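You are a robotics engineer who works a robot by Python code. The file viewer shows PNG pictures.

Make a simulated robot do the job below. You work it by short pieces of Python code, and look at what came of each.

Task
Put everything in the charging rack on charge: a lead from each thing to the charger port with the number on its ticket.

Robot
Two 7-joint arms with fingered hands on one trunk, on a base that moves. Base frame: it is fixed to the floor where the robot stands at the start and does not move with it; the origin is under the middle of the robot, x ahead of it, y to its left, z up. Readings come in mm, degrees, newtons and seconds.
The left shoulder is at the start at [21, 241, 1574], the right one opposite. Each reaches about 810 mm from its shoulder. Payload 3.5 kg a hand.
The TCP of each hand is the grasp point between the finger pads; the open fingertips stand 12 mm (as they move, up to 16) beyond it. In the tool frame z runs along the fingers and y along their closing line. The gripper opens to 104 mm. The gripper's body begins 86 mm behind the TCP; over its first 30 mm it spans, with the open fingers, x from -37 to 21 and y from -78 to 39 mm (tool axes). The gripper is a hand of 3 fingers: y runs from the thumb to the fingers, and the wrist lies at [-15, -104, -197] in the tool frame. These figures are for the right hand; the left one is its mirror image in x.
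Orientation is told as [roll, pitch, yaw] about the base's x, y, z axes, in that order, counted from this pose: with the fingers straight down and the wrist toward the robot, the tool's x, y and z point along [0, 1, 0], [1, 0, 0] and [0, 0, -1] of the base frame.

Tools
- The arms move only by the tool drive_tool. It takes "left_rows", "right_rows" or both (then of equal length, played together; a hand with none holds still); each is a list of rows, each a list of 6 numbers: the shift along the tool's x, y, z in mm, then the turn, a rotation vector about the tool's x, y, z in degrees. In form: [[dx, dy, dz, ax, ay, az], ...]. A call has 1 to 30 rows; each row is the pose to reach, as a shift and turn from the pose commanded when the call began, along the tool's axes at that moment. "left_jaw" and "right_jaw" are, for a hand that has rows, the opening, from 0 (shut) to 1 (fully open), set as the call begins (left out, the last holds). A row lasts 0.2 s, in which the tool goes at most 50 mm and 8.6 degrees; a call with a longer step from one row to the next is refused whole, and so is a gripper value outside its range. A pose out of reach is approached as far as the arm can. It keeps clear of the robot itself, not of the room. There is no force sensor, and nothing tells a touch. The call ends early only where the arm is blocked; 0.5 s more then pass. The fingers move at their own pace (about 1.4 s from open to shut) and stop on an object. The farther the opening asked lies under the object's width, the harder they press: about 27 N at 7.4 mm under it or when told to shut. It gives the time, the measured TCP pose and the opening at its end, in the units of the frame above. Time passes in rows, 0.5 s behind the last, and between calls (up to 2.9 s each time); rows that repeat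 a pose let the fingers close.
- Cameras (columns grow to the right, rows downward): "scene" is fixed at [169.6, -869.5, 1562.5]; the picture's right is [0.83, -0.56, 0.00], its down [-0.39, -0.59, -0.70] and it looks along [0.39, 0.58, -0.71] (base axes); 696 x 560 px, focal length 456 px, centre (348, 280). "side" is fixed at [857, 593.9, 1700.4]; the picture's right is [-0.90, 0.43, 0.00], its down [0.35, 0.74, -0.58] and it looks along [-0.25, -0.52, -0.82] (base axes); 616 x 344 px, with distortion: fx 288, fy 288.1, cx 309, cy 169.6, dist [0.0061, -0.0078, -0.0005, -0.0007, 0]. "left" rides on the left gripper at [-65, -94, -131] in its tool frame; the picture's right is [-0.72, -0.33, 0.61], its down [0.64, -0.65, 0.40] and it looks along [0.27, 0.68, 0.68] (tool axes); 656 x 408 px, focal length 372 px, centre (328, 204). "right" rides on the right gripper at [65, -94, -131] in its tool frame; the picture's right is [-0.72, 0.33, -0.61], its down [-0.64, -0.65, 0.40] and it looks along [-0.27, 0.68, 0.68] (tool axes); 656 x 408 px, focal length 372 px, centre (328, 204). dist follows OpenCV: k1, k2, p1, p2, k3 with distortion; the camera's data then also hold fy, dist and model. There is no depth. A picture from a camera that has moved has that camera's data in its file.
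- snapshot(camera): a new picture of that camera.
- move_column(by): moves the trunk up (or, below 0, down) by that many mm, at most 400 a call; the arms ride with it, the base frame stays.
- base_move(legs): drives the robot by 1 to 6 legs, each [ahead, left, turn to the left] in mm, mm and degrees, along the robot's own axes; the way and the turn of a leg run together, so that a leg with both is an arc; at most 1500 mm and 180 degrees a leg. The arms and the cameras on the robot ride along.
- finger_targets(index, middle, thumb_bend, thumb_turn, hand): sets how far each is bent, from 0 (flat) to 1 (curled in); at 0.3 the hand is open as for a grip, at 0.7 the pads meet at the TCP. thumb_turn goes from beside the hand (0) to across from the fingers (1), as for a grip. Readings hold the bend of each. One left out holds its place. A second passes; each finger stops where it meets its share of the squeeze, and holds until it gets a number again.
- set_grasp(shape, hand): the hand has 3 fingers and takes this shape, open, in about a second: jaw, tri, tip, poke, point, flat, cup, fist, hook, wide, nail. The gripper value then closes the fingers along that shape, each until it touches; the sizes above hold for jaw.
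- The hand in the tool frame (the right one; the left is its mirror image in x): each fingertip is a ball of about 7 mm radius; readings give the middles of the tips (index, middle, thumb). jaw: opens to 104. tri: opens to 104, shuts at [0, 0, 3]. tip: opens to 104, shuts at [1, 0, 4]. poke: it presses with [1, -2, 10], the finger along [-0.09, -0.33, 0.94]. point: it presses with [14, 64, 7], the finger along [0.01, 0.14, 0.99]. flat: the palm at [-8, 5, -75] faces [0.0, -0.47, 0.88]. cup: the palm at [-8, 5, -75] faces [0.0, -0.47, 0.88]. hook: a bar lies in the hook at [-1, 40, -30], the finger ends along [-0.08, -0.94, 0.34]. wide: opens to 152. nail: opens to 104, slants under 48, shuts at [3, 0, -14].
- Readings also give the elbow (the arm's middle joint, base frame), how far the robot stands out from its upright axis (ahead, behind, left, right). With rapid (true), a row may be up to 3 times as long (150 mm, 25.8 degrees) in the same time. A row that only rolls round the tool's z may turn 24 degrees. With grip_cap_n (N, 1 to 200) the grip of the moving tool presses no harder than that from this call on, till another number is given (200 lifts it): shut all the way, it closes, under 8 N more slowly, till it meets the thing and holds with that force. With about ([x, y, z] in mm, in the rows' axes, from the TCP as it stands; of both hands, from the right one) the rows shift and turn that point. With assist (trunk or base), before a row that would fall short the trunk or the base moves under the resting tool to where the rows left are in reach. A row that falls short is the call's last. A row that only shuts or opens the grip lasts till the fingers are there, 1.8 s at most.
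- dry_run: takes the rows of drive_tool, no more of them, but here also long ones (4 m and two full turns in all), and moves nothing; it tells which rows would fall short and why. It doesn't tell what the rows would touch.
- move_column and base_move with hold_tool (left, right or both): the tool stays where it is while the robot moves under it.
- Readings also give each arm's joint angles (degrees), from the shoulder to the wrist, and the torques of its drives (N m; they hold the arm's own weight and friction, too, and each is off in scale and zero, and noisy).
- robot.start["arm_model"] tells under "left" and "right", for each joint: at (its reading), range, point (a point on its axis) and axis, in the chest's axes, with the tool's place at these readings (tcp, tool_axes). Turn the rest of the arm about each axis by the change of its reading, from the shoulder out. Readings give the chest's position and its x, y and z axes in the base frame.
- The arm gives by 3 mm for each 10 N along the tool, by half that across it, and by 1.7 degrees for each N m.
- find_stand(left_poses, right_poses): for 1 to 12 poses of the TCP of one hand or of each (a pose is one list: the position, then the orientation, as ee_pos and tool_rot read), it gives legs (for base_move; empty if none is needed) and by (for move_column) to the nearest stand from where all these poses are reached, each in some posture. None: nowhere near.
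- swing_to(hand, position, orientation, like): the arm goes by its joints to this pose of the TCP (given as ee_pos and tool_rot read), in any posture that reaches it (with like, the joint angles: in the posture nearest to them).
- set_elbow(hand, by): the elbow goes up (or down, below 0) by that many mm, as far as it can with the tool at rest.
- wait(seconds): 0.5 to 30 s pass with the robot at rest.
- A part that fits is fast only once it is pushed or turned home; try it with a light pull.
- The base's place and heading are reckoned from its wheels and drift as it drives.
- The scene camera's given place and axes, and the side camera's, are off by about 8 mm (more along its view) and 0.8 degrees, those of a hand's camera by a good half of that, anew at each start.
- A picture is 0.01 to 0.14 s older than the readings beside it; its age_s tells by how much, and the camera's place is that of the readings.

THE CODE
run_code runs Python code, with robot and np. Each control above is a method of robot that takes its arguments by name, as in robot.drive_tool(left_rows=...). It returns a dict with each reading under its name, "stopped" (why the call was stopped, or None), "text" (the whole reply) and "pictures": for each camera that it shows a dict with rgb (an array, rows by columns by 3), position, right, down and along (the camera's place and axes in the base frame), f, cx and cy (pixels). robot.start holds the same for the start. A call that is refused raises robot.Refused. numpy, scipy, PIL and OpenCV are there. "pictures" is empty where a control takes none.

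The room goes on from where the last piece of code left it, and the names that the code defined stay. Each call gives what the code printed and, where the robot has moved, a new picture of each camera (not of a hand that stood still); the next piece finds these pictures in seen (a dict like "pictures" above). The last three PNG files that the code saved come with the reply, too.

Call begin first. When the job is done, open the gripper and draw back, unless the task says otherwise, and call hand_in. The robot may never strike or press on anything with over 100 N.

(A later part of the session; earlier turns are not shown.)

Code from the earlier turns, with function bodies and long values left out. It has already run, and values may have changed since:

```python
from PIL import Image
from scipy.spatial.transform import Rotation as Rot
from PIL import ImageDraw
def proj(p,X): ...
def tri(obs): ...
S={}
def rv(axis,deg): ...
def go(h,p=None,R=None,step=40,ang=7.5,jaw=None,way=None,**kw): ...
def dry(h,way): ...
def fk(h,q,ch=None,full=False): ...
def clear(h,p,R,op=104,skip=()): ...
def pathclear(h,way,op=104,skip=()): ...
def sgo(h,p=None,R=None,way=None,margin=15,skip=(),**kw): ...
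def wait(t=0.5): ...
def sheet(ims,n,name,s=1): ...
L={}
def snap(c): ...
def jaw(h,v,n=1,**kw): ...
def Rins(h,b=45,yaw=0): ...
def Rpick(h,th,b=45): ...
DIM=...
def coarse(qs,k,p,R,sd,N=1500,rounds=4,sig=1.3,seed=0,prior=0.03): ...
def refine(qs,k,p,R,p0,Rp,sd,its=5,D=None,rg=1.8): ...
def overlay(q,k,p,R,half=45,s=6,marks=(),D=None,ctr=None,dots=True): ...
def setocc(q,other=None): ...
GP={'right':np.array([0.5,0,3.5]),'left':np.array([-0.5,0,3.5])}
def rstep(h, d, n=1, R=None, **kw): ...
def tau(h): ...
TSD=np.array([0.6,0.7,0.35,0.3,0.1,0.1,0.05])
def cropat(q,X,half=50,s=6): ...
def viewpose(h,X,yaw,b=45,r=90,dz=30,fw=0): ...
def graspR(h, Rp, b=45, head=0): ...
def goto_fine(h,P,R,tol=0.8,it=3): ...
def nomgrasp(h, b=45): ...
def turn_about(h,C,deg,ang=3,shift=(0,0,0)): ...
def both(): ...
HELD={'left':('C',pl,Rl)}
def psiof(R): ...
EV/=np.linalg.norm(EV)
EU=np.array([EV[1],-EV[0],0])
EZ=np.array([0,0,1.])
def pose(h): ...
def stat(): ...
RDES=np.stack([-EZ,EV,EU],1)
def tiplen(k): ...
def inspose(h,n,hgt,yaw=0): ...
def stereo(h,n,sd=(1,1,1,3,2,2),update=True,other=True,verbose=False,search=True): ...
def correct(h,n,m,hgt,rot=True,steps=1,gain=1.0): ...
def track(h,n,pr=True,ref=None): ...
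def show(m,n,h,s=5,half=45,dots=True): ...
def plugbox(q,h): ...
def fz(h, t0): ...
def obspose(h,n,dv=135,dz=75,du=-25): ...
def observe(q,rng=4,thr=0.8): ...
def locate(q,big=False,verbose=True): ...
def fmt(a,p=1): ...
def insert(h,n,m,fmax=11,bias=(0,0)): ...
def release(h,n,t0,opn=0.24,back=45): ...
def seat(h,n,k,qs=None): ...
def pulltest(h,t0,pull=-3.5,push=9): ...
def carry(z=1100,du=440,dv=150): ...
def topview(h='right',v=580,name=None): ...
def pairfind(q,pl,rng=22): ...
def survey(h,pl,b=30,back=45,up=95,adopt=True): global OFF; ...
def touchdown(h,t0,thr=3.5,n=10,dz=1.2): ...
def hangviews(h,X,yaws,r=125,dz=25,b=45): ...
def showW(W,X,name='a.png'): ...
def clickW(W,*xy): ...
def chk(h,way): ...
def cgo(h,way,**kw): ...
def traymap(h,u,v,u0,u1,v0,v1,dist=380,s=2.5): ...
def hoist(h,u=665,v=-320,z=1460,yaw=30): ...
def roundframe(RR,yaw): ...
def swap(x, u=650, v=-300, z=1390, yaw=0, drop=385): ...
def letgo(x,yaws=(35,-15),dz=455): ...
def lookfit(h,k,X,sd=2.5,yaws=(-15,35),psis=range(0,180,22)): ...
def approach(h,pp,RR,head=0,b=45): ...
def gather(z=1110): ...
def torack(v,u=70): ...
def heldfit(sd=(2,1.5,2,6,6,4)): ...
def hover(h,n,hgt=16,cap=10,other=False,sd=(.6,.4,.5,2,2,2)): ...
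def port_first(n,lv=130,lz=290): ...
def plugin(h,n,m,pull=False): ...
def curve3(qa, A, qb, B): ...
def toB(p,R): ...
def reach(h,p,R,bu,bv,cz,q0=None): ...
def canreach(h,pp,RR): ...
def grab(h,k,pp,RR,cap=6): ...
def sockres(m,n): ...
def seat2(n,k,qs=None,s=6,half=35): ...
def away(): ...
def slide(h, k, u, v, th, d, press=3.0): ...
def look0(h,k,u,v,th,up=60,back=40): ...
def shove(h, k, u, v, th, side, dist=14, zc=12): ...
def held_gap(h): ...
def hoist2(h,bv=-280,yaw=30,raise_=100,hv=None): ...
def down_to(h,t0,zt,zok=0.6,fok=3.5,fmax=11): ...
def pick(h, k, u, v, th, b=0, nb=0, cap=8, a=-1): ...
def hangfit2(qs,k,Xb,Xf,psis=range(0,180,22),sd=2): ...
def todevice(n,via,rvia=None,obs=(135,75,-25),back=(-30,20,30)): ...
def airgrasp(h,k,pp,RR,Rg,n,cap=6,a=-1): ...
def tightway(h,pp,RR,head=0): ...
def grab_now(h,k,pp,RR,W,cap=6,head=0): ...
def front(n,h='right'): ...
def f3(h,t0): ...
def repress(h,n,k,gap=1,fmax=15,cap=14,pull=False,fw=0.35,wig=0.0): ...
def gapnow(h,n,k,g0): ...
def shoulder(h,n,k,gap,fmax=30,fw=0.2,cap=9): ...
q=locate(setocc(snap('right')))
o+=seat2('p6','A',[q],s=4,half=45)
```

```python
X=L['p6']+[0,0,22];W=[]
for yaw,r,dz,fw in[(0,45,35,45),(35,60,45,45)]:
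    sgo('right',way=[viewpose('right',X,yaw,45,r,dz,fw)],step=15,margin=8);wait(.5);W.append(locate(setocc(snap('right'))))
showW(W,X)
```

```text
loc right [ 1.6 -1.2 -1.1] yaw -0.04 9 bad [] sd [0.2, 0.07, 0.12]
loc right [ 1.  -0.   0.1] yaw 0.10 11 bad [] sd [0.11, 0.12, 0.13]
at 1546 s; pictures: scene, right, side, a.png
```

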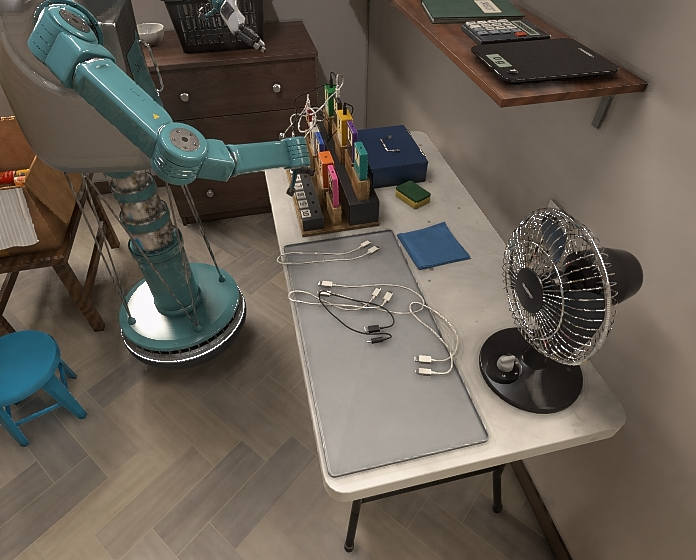

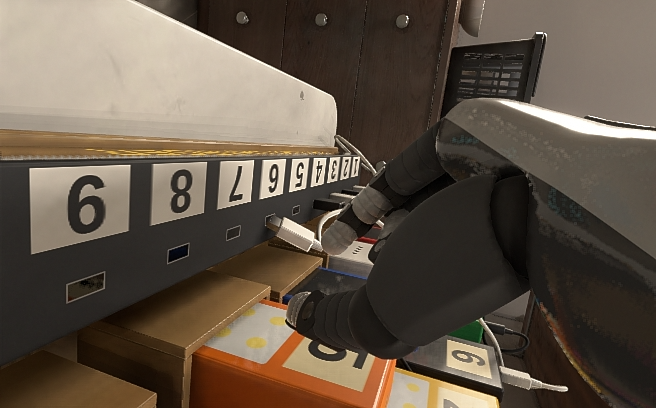

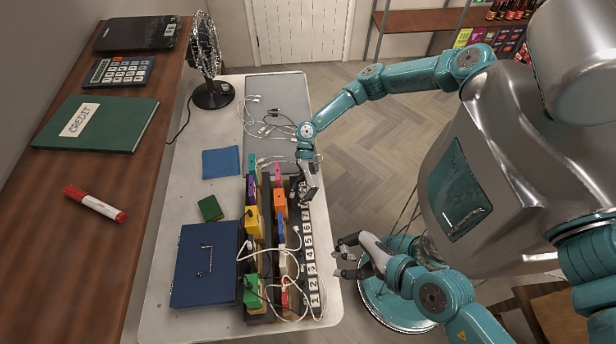

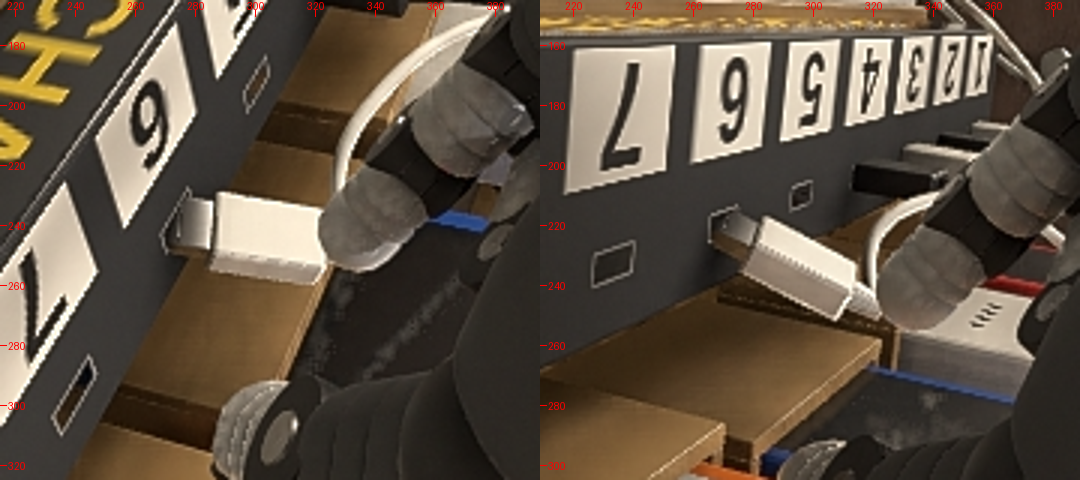

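```python
Xb,e1=clickW(W,(325,243),(848,293));Xf,e2=clickW(W,(213,231),(754,243));print(Xb,Xf,e1,e2,np.linalg.norm(Xb-Xf))
for x in W: x['zmin']=L['p6'][2]
pp,RR=hangfit2(W,'A',Xb,Xf,psis=[70,90,110]);print(RR,pp+RR[:,0]*tiplen('A')-L['p6']);sheet([overlay(q,'A',pp,RR,36,6) for q in W],2,'a.png')
Rg,n=graspR('right',RR,45,0);print(Rg,n,clear('right',pp,Rg,28))
```

```text
[600.2 472.  818.4] [589.8 460.4 797.6] [0.3, 0.3] [0.1, 0.1] 26.00894673991683
hang [594.9 465.4 808. ] axis [-0.38, -0.37, -0.85] psi 104.2 [(110, 5.33), (90, 5.33), (70, 3.87)] 0.26 [0.1 0.1 0.1 0.7 0.6 0.7]
[[-0.4 -0.2  0.9]
 [-0.4  0.9  0.1]
 [-0.8 -0.3 -0.4]] [ 0.3 -1.  -1. ]
[[-0.9 -0.2  0.4]
 [-0.3  0.9 -0.2]
 [-0.3 -0.3 -0.9]] [ 0.9  0.1 -0.4] (0.0, 'charger')
at 1546 s; pictures: a.png
```

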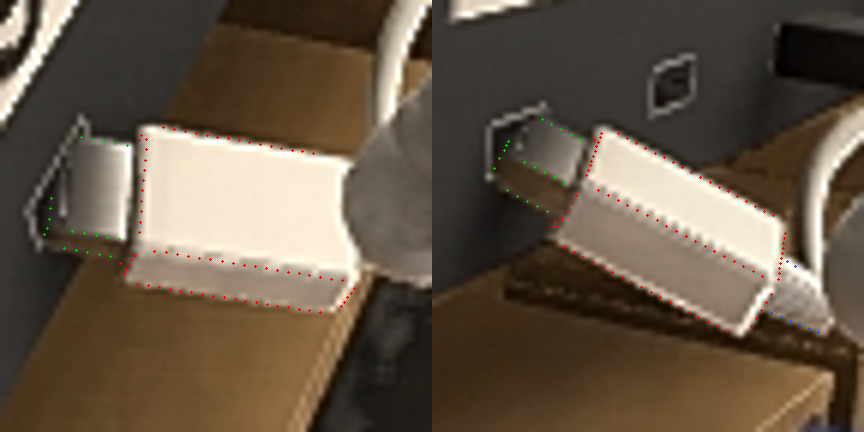

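```python
off=np.array([1.3,-0.6,-0.5]);p_=pp-off;jaw('right',0.25);Pg=p_-Rg@GP['right']
way=[([530,420,880],Rins('right',45,15)),(Pg-50*n+[0,0,5],Rg)];chk('right',way+[(Pg,Rg)]);sgo('right',way=way,step=15,margin=5)
o=airgrasp('right','A',p_,RR,Rg,n,cap=8,a=-2)
rstep('right',-RR[:,0]*14+[0,0,6],4)
P,R=inspose('right','p6',18);go('right',P+[-8,0,0],R,step=10,ang=5)
cgo('left',[([505,640,1000],Rins('left')),([520,600,905],Rins('left'))],step=25);wait(.5)
m=stereo('right','p6',sd=(1.5,1,1.5,5,5,4));sheet(o+m['o'],4,'a.png');print([q['nlm'] for q in m['qs']])
```

```text
go err right 3.0 0.2
moved [0.7 -0.6 0.2] off [-0.7 -3.4 0.3] 2.12 0.55
gap -0.2 [[2.6, 2.8, 4.5], [-9.2, -2.4, -58.3], [-0.3, -7.6, 4.0]]
tip [-5.94  4.41 15.09] rot [17.4 -1.7  7.4] slip [ 2.9 -1.7  2.5 -7.5 -2.1 17.2] rms 0.49 60
[7, 9]
at 1562 s; pictures: scene, right, left, side, a.png
```

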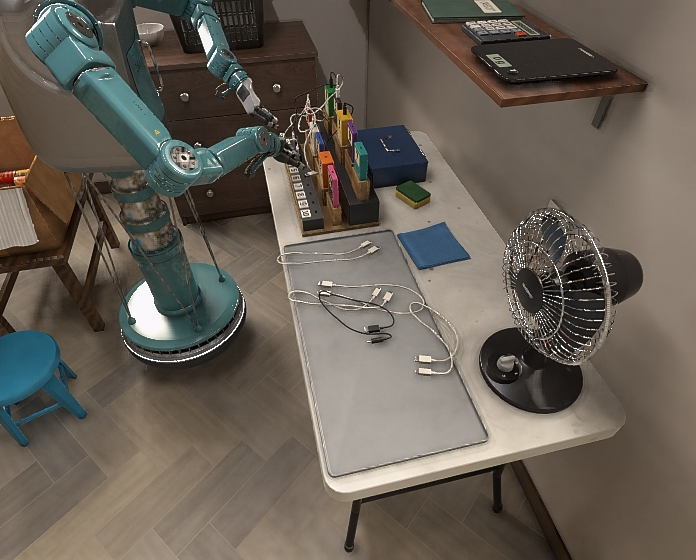

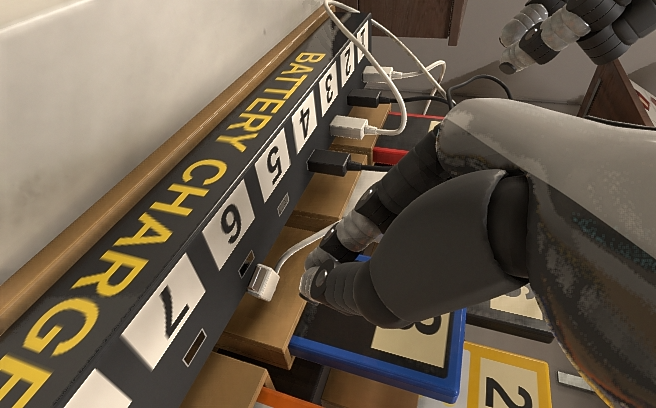

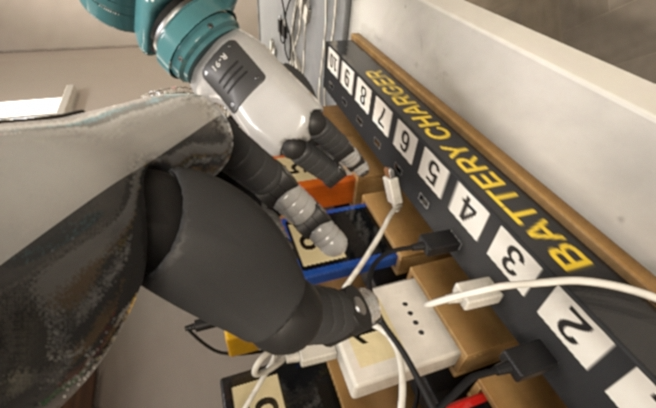

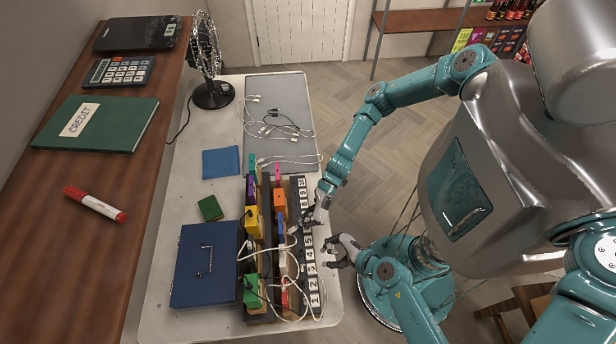

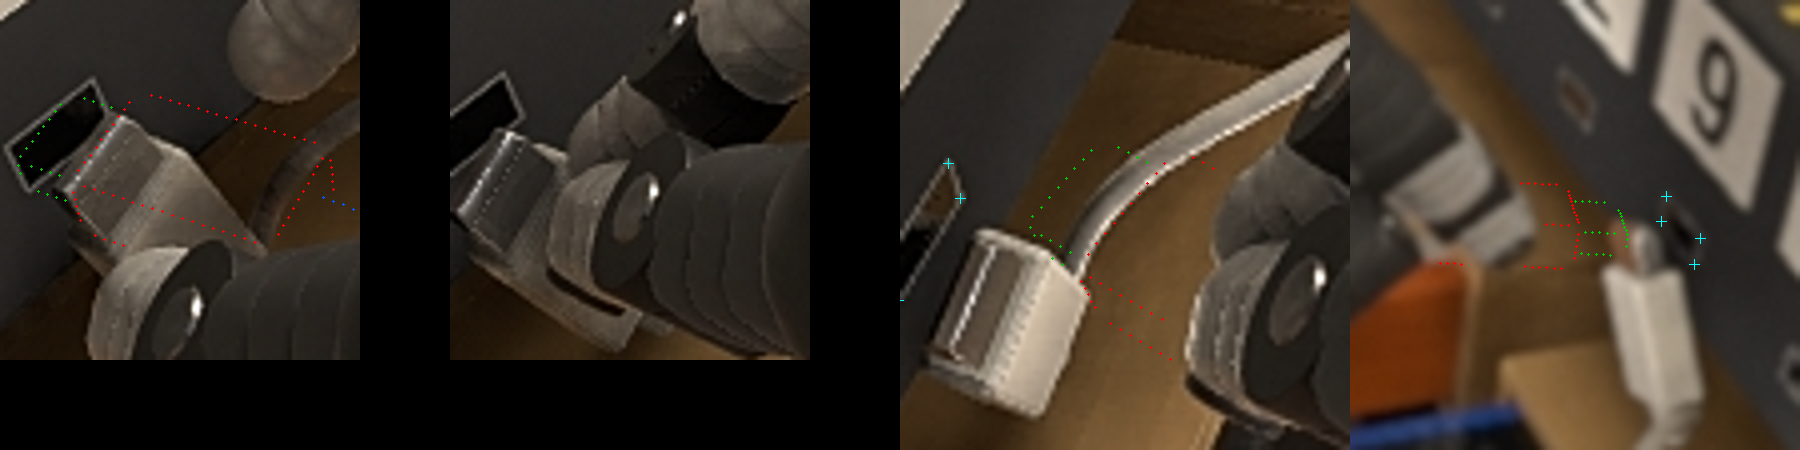

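```python
cgo('right',[([535,440,880],Rins('right')),([545,400,915],Rins('right'))],step=20,margin=5);jaw('right',0.3)
cgo('left',[([535,650,935],Rins('left'))],step=20);wait(.5)
ql,qr=both();ql,qr=locate(ql),locate(qr)
def showgrid(q,box,s,name=None,d=20):
    x0,y0,x1,y1=box;im=Image.fromarray(q['rgb']).crop(box).resize((int((x1-x0)*s),int((y1-y0)*s)),Image.BICUBIC);dr=ImageDraw.Draw(im)
    for x in range((x0//d+1)*d,x1,d):
        dr.text(((x-x0)*s-8,0),str(x),fill=(0,255,255))
        for y in range((y0//d+1)*d,y1,d): dr.ellipse([(x-x0)*s-1,(y-y0)*s-1,(x-x0)*s+1,(y-y0)*s+1],fill=(0,255,255))
    for y in range((y0//d+1)*d,y1,d): dr.text((0,(y-y0)*s-5),str(y),fill=(0,255,255))
    if name: im.save(name)
    return im
showgrid(ql,(200,60,540,408),2.6,'a.png');showgrid(qr,(100,40,440,340),2.6,'b.png')
```

```text
go err left 3.6 0.2
loc left [0.1 0.8 0.1] yaw 0.05 13 bad [] sd [0.26, 0.11, 0.28]
loc right [ 1.  -1.3 -0.6] yaw -0.01 13 bad [] sd [0.18, 0.07, 0.11]
at 1567 s; pictures: scene, right, left, side, a.png, b.png
```

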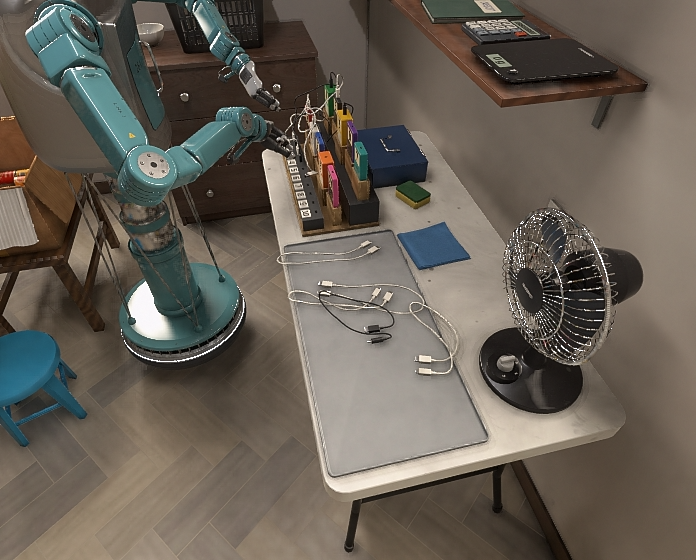

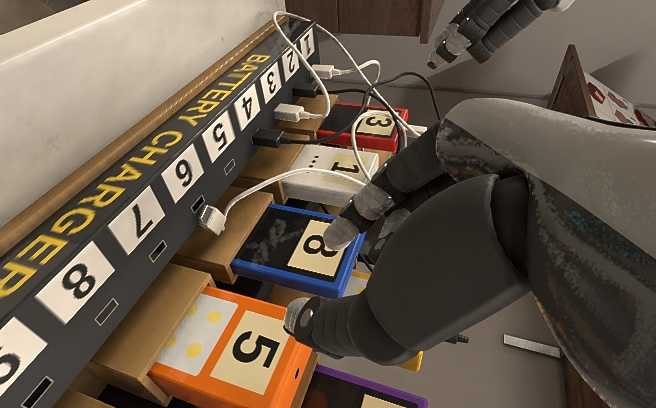

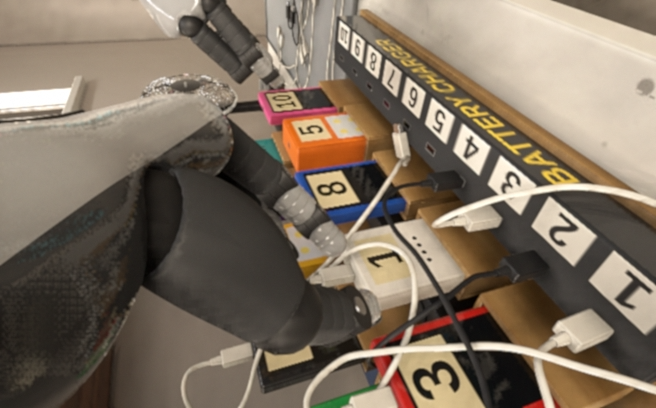

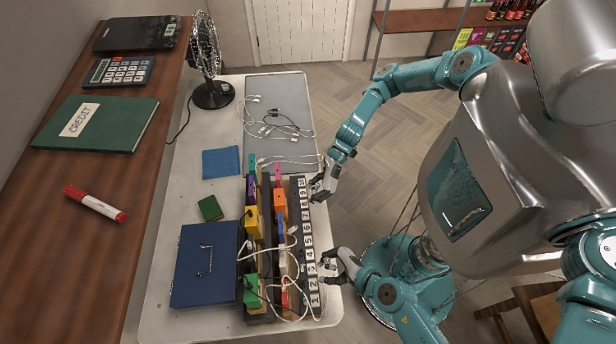

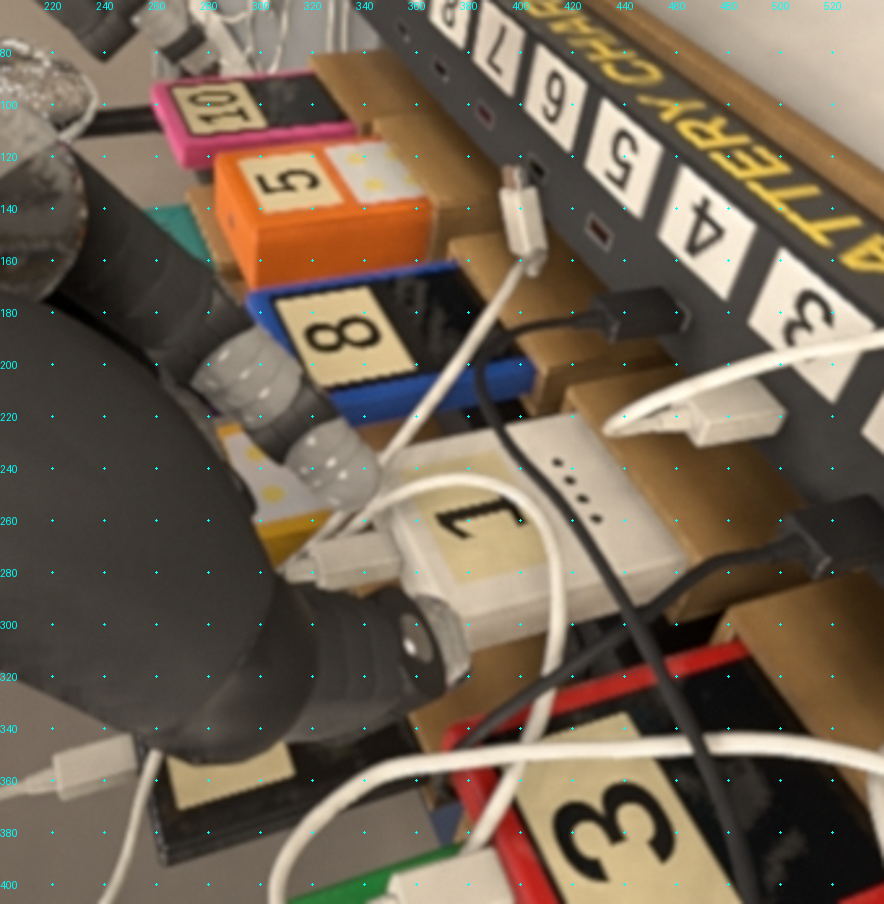

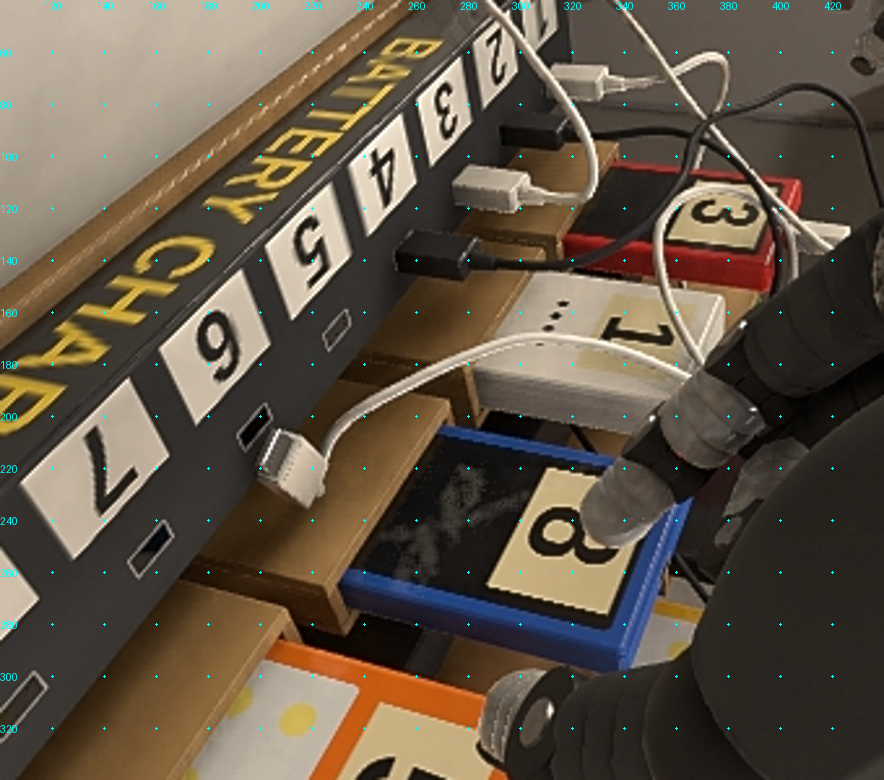

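```python
C=curve3(ql,[(400,164),(390,178),(380,192),(370,207),(360,221),(349,236),(325,260)],qr,[(224,218),(230,203),(242,194),(260,184),(280,175),(300,170),(320,171),(345,177),(368,186),(390,200)])
Xf=tri([(ql,399,132),(qr,211,216)]);Xb=tri([(ql,403,158),(qr,218,224)]);print(Xf,Xb)
pp,RR=hangfit2([ql,qr],'A',Xb[0],Xf[0]);print(RR);sheet([overlay(q,'A',pp,RR,30,7) for q in(ql,qr)],2,'a.png')
```

```text
[596. 505. 820.] 0.0 [265. 182.]
[595. 523. 839.] 0.0 [294. 171.]
[600. 533. 852.] 0.1 [314. 171.]
[607. 542. 864.] 0.1 [331. 174.]
[614. 548. 875.] 0.1 [345. 177.]
[622. 554. 886.] 0.1 [359. 183.]
[639. 560. 907.] 0.0 [384. 196.]
(array([594.9, 457.9, 797.8]), [1.3, 1.3]) (array([618.2, 469.3, 791.7]), [1.0, 1.0])
hang [607.  462.8 794. ] axis [-0.88, -0.43, 0.21] psi 115.5 [(132, 4.75), (110, 4.74), (176, 4.21), (154, 4.19)] 0.48 [0.2 0.1 0.1 0.9 0.4 0.6]
[[-0.9 -0.4 -0.2]
 [-0.4  0.9 -0. ]
 [ 0.2  0.  -1. ]]
at 1567 s; pictures: a.png
```

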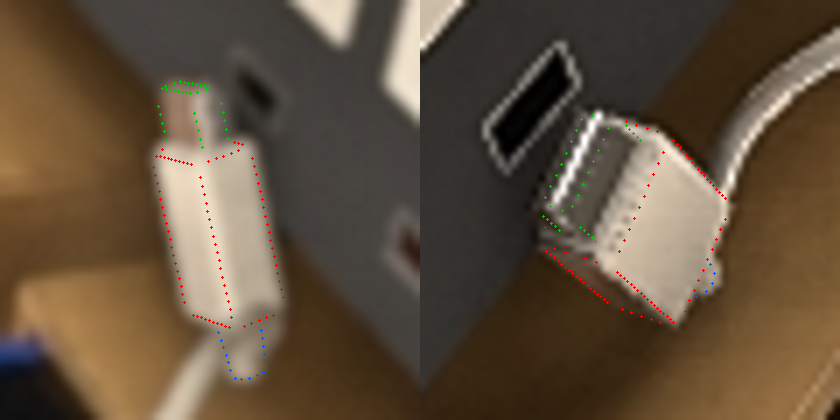

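```python
Rc=Rpick('left',-123,0);Rc=rv(Rc[:,0],0)@Rc
ax=np.cross(Rc[:,2],Rc[:,1]);Rc=rv(ax,25)@Rc;print(Rc)
Xc=np.array([601.5,535,854.5]);Pc=Xc-Rc@GP['left']+1.0*Rc[:,2]
jaw('left',0.15)
way=[([550,600,960],Rot.from_matrix([Rins('left'),Rc]).mean().as_matrix()),(Pc-70*Rc[:,2],Rc),(Pc-20*Rc[:,2],Rc)]
print(dry('left',way+[(Pc,Rc)]),pathclear('left',way+[(Pc,Rc)],16,()))
cgo('right',[([545,385,885],Rins('right',45,10))],step=20,margin=5)
cgo('left',way,margin=0,step=20);wait(.5)
ql,qr=both();ql,qr=locate(ql),locate(qr)
def mark(q,X,pts,half=60,s=5):
    im=cropat(q,X,half,s);c=proj(q,X).astype(int)-half;dr=ImageDraw.Draw(im)
    for p_ in pts:
        u_,v_=(proj(q,p_)-c)*s;dr.ellipse([u_-3,v_-3,u_+3,v_+3],outline=(255,0,0))
    return im
sheet([mark(q,Xc,list(C)+[Xc]) for q in(ql,qr)],2,'a.png')
```

```text
[[ 0.5  0.8  0.4]
 [ 0.8 -0.5 -0.2]
 [-0.   0.4 -0.9]]
every row is in reach
left fingertips at the last pose, as now bent (base frame): [[761.0, 239.0, 858.0], [749.0, 277.0, 897.0], [747.0, 263.0, 847.0]] (6.3, 'front')
go err left 3.6 0.6
loc left [ 0.4 -0.6  0.7] yaw 0.01 8 bad [] sd [0.14, 0.07, 0.15]
loc right [ 0.6 -1.9 -0.7] yaw -0.09 11 bad [] sd [0.2, 0.06, 0.13]
at 1573 s; pictures: scene, right, left, side, a.png
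```

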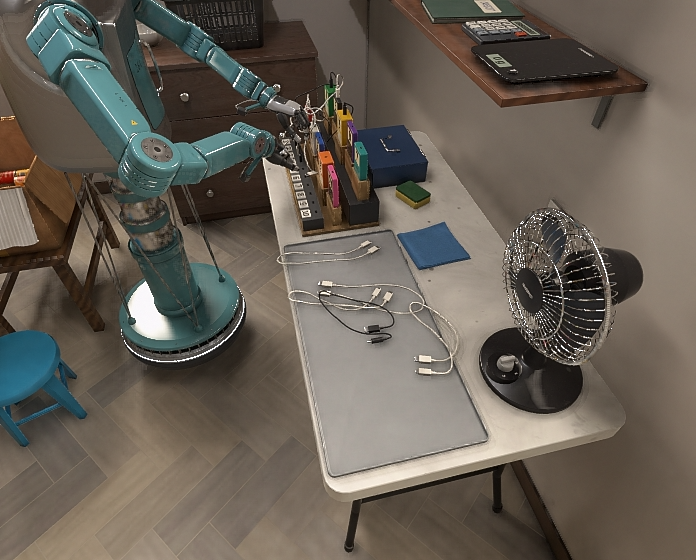

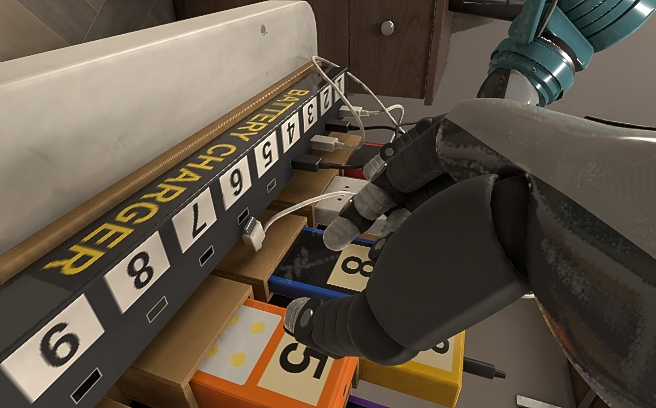

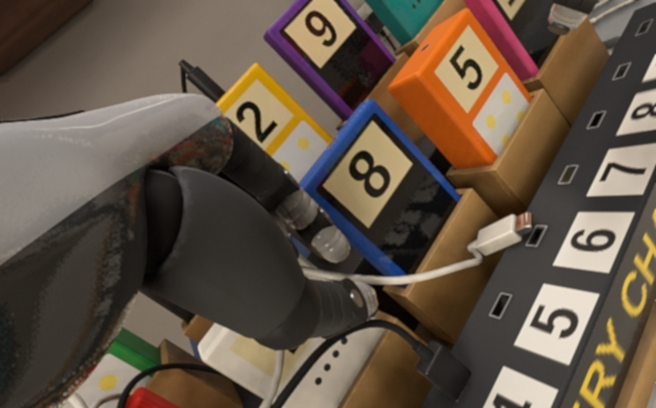

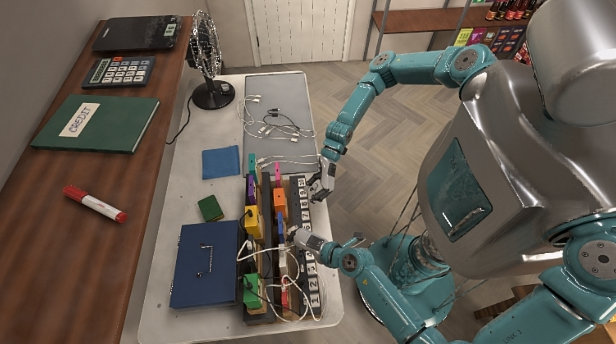

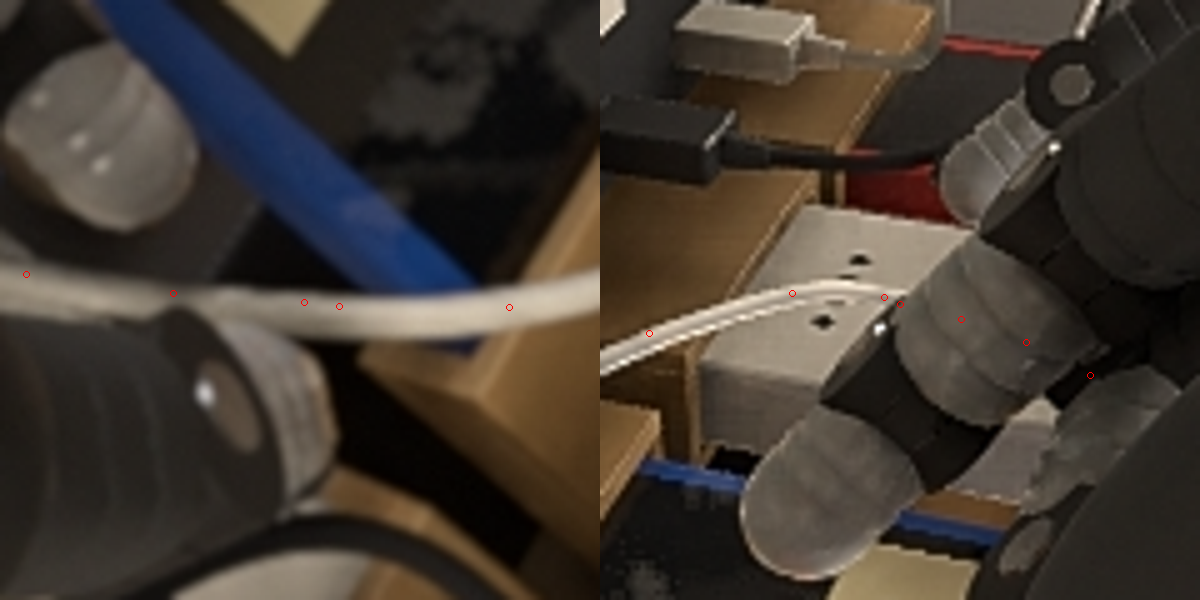

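```python
rstep('left',Pc+[-0.8,1.2,-0.5]-pose('left')[0],4,Rc);goto_fine('left',Pc+[-0.8,1.2,-0.5],Rc,it=1);o=[cropat(snap('left'),Xc,50,4)]
jaw('left',0,n=4,grip_cap_n=7);wait(.5);o.append(cropat(snap('left'),Xc,50,4));print(S['left_fingertips'])
cgo('right',[([535,350,900],Rins('right',45,10))],step=20,margin=5)
go('left',way=[(Pc+[-15,-5,30],Rc),([570,530,940],Rc),([560,535,1020],Rc)],step=12);wait(1)
ql,qr=both();sheet(o,2,'b.png');sheet([ql,qr],2,'a.png');print(S['left_fingertips'])
```

```text
[[-2.8, 4.6, 5.8], [8.8, -2.9, -57.6], [0.2, -8.4, 3.3]]
[[-2.8, 4.6, 5.8], [8.9, -2.0, -59.5], [0.2, -8.4, 3.3]]
at 1583 s; pictures: scene, right, left, side, b.png, a.png
```

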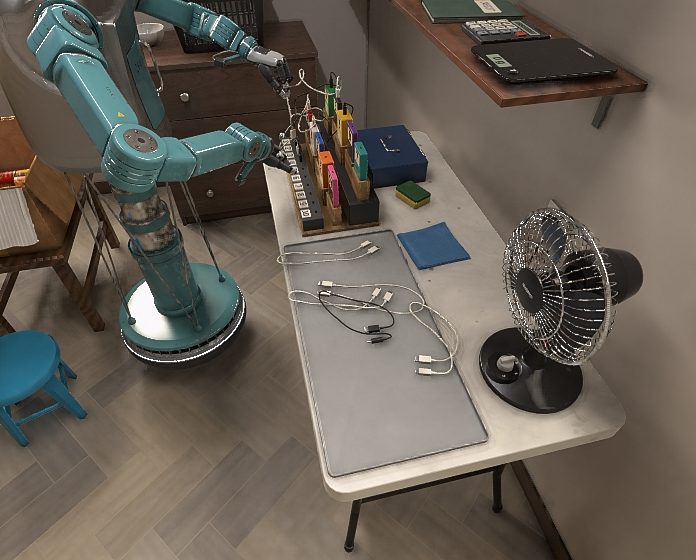

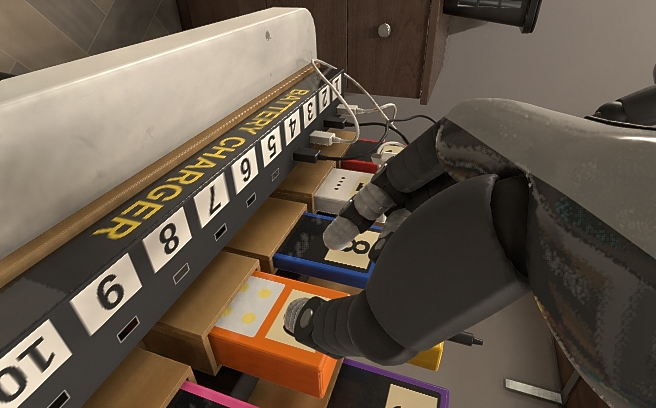

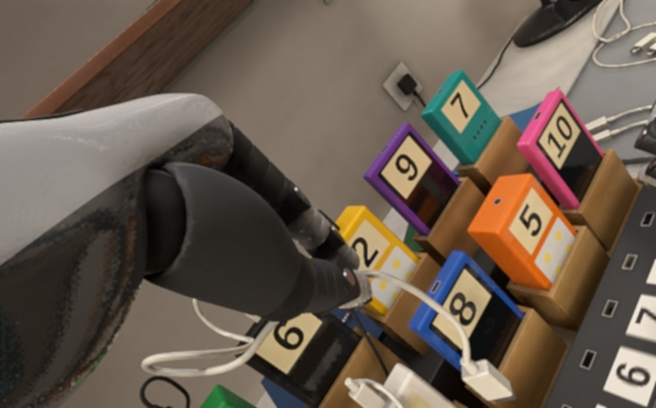

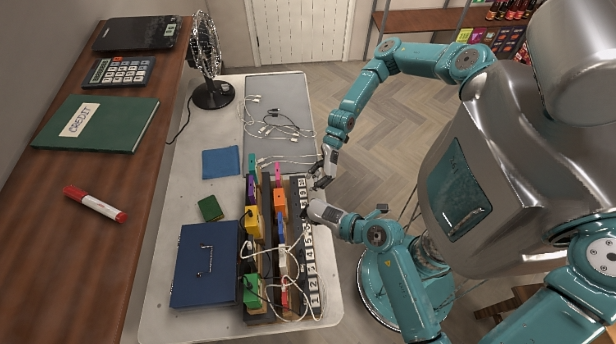

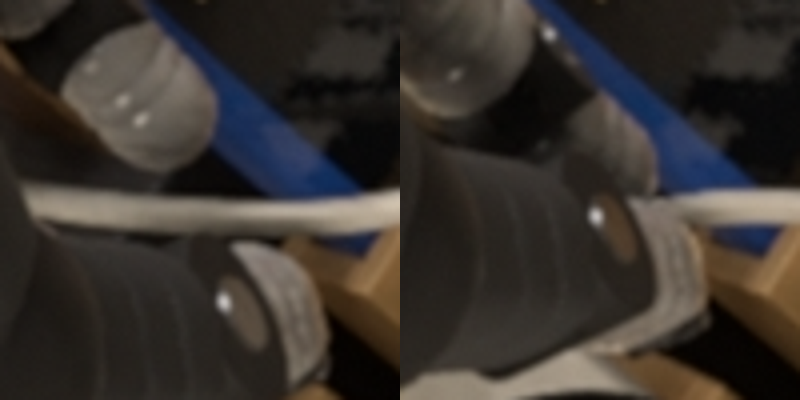

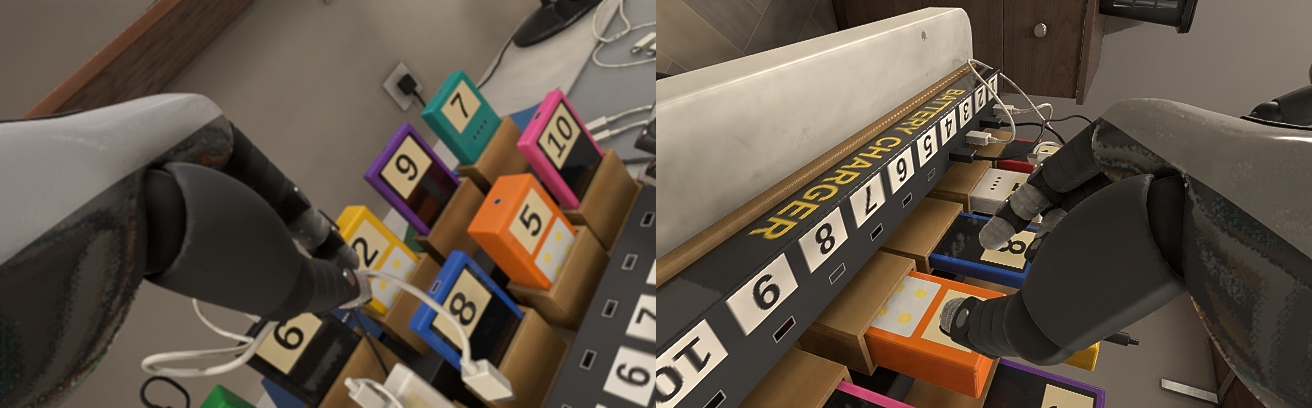

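```python
go('left',np.array([585,545,1085.]),Rc,step=12);wait(1)
X=np.array([580,530,995.])
cgo('right',[([540,370,1000],Rins('right'))],step=20)
W=hangviews('right',X,(-20,15),r=125,dz=20);showW(W,X)
```

```text
at 1592 s; pictures: scene, right, left, side, a.png
```

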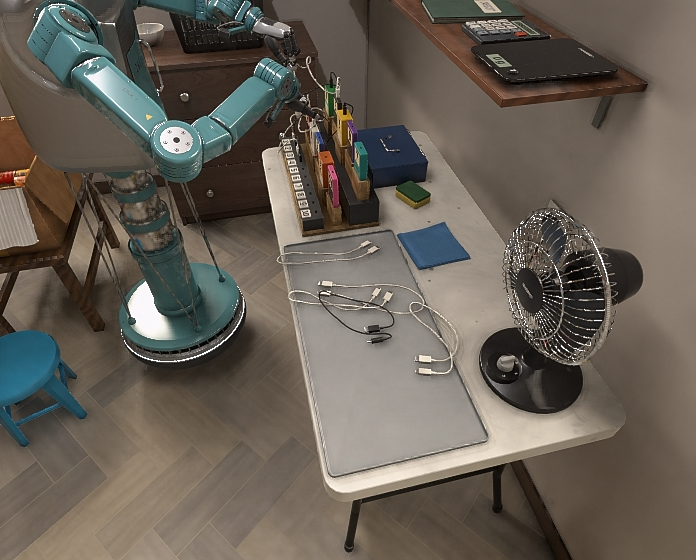

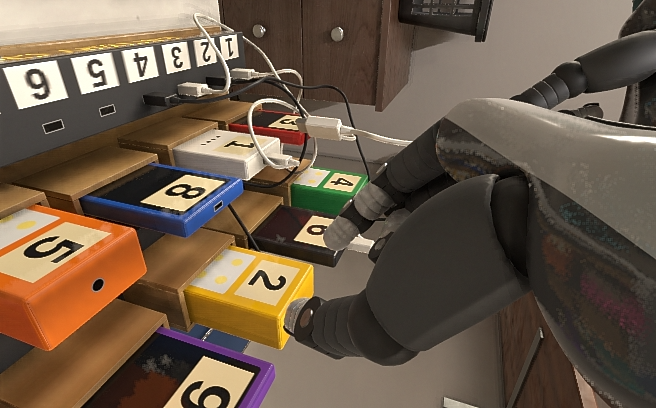

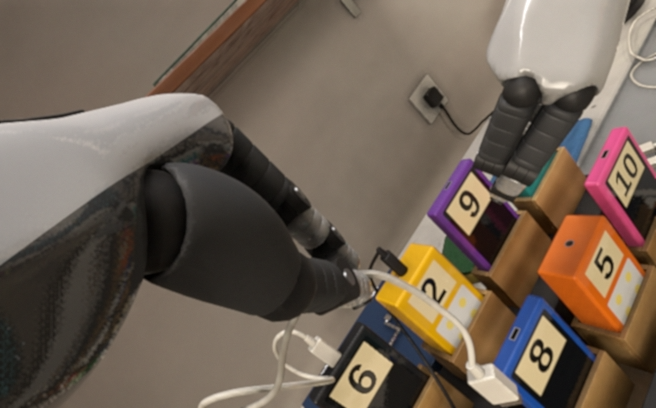

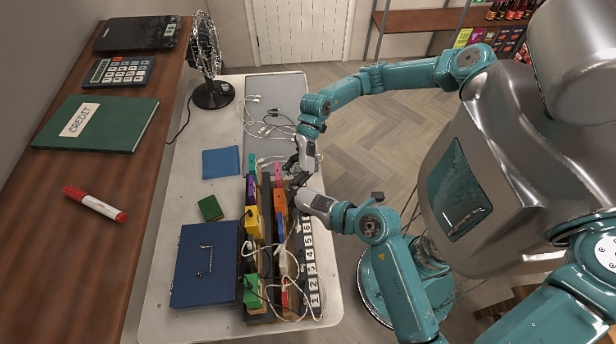

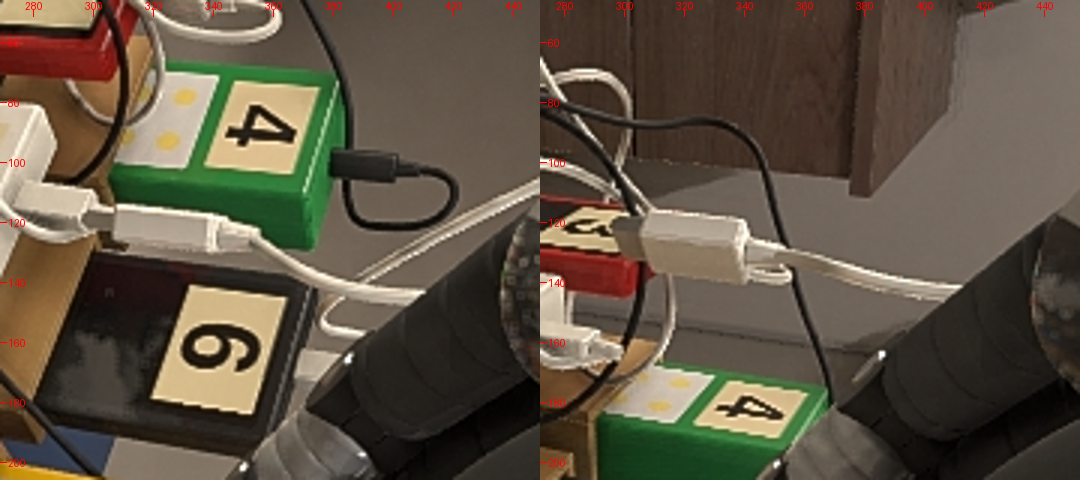

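```python
Xb,e1=clickW(W,(218,235),(746,248));Xf,e2=clickW(W,(115,225),(645,240));print(Xb,Xf,e1,e2)
pp,RR=hangfit2(W,'A',Xb,Xf);print(psiof(RR)-90);ql=setocc(snap('left'));sheet([overlay(q,'A',pp,RR,36,5) for q in W+[ql]],3,'a.png')
way,Rg,n,Pg=tightway('right',pp,RR);print(dry('right',way+[(Pg,Rg)]),pathclear('right',way+[(Pg,Rg)],31,()))
```

```text
[584.4 533.3 979.5] [585.5 533.6 952.7] [1.1, 1.1] [0.7, 0.7]
hang [585.8 534.8 965.4] axis [0.01, 0.0, -1.0] psi 37.0 [(44, 4.43), (22, 4.38), (66, 4.35), (0, 4.17)] 0.35 [0.1 0.1 0.1 0.5 0.3 0.7]
-52.95678508002451
right hand would fall short: row 3 (row 3: the arm would meet the other arm; short by 14.0 mm and 0.0 degrees; another posture of the arm reaches the last pose; with assist the robot looks for a place from which the rows are in reach)
right fingertips at the last pose, as now bent (base frame): [[761.0, 259.0, 968.0], [729.0, 283.0, 1010.0], [715.0, 250.0, 969.0]] (48.3, 'front')
at 1592 s; pictures: scene, side, a.png
```

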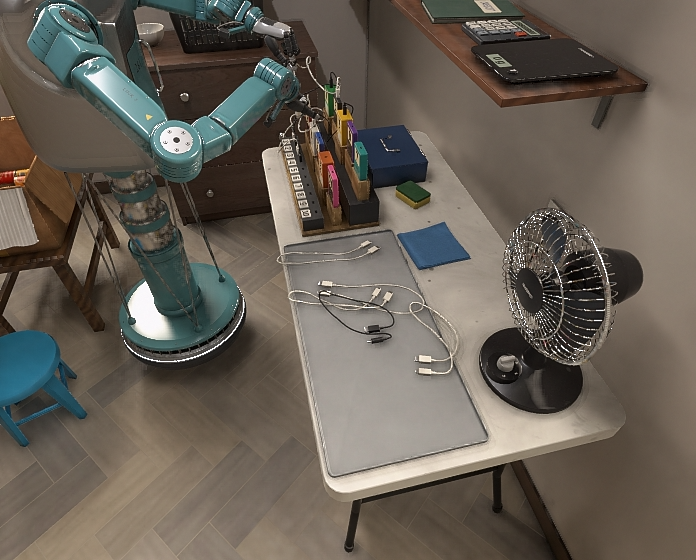

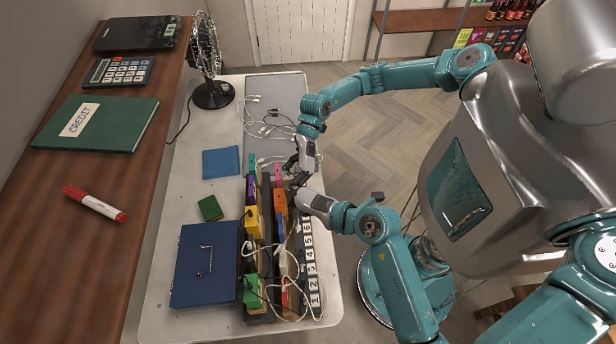

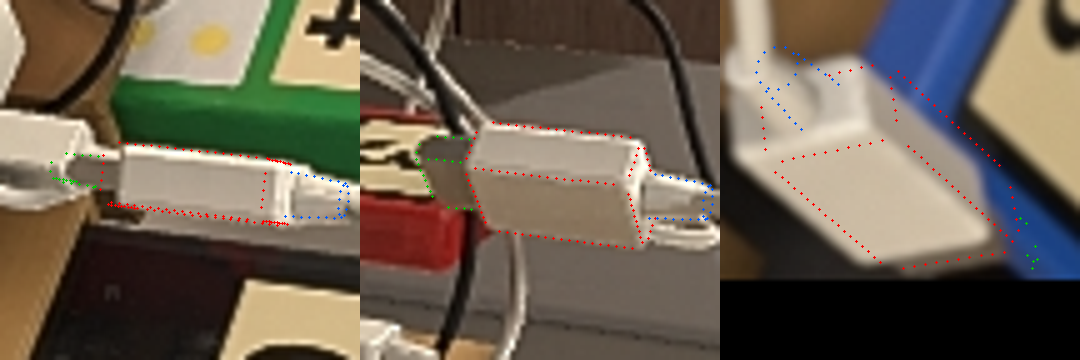

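```python
way=turn_about('left',pose('left')[0]+[0,-8,0],-72,ang=6,shift=(0,0,10));chk('left',way);go('left',way=way);wait(1.5)
X=np.array([582,535,972.])
W=hangviews('right',X,(10,50),r=115,dz=25);showW(W,X);print(S['left_fingertips'])
```

```text
go err right 3.6 0.4
Traceback (most recent call last):
  File "code189", line 4, in <module>
    W=hangviews('right',X,(10,50),r=115,dz=25);showW(W,X);print(S['left_fingertips'])
  File "code86", line 6, in hangviews
    sgo(h,way=way,step=22);wait(1);W.append(setocc(snap(h)))
    ~~~^^^^^^^^^^^^^^^^^^^
  File "code14", line 8, in sgo
    if c[0]<margin: raise Exception(f'path not clear {c}')
                    ^^^^^^^^^^^^^^^^^^^^^^^^^^^^^^^^^^^^^^
Exception: path not clear (7.4, 'back')
at 1598 s; pictures: scene, right, left, side
```

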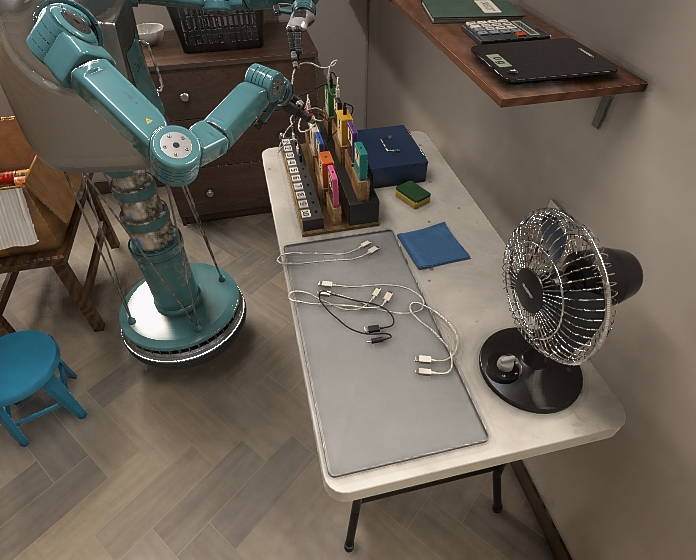

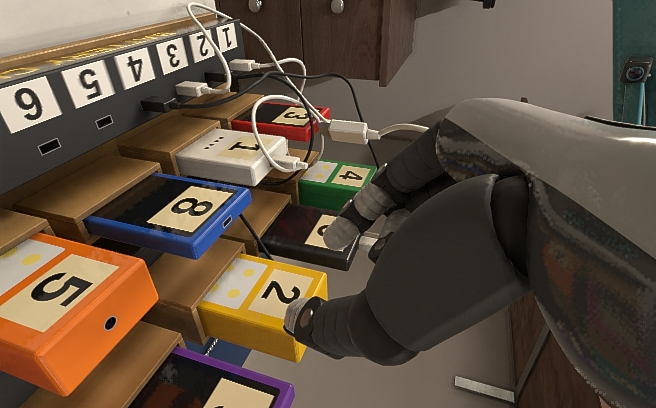

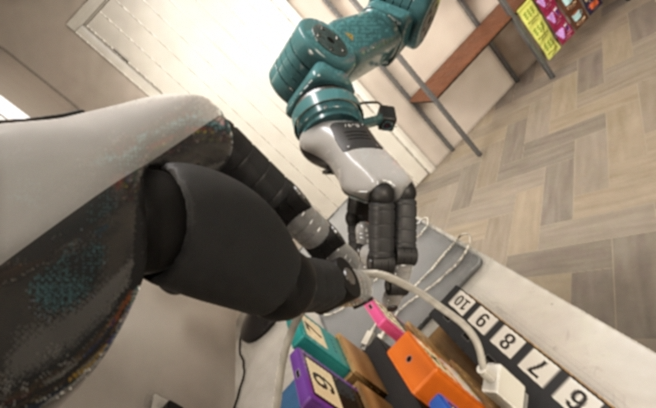

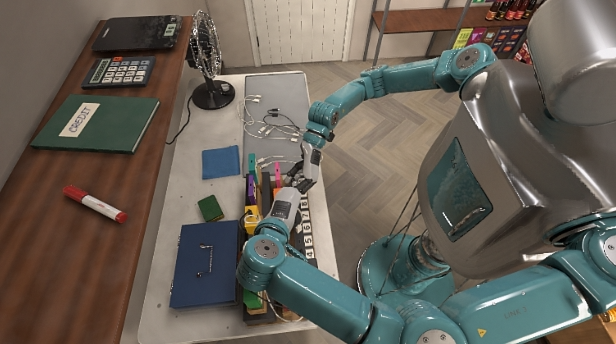

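```python
q1=setocc(snap('right'))
cgo('right',[viewpose('right',X,30,45,85,25,25),viewpose('right',X,50,45,70,25,45)],step=18);wait(1);W=[q1,setocc(snap('right'))];showW(W,X)
```

```text
go err right 3.3 0.4
at 1601 s; pictures: scene, right, side, a.png
```

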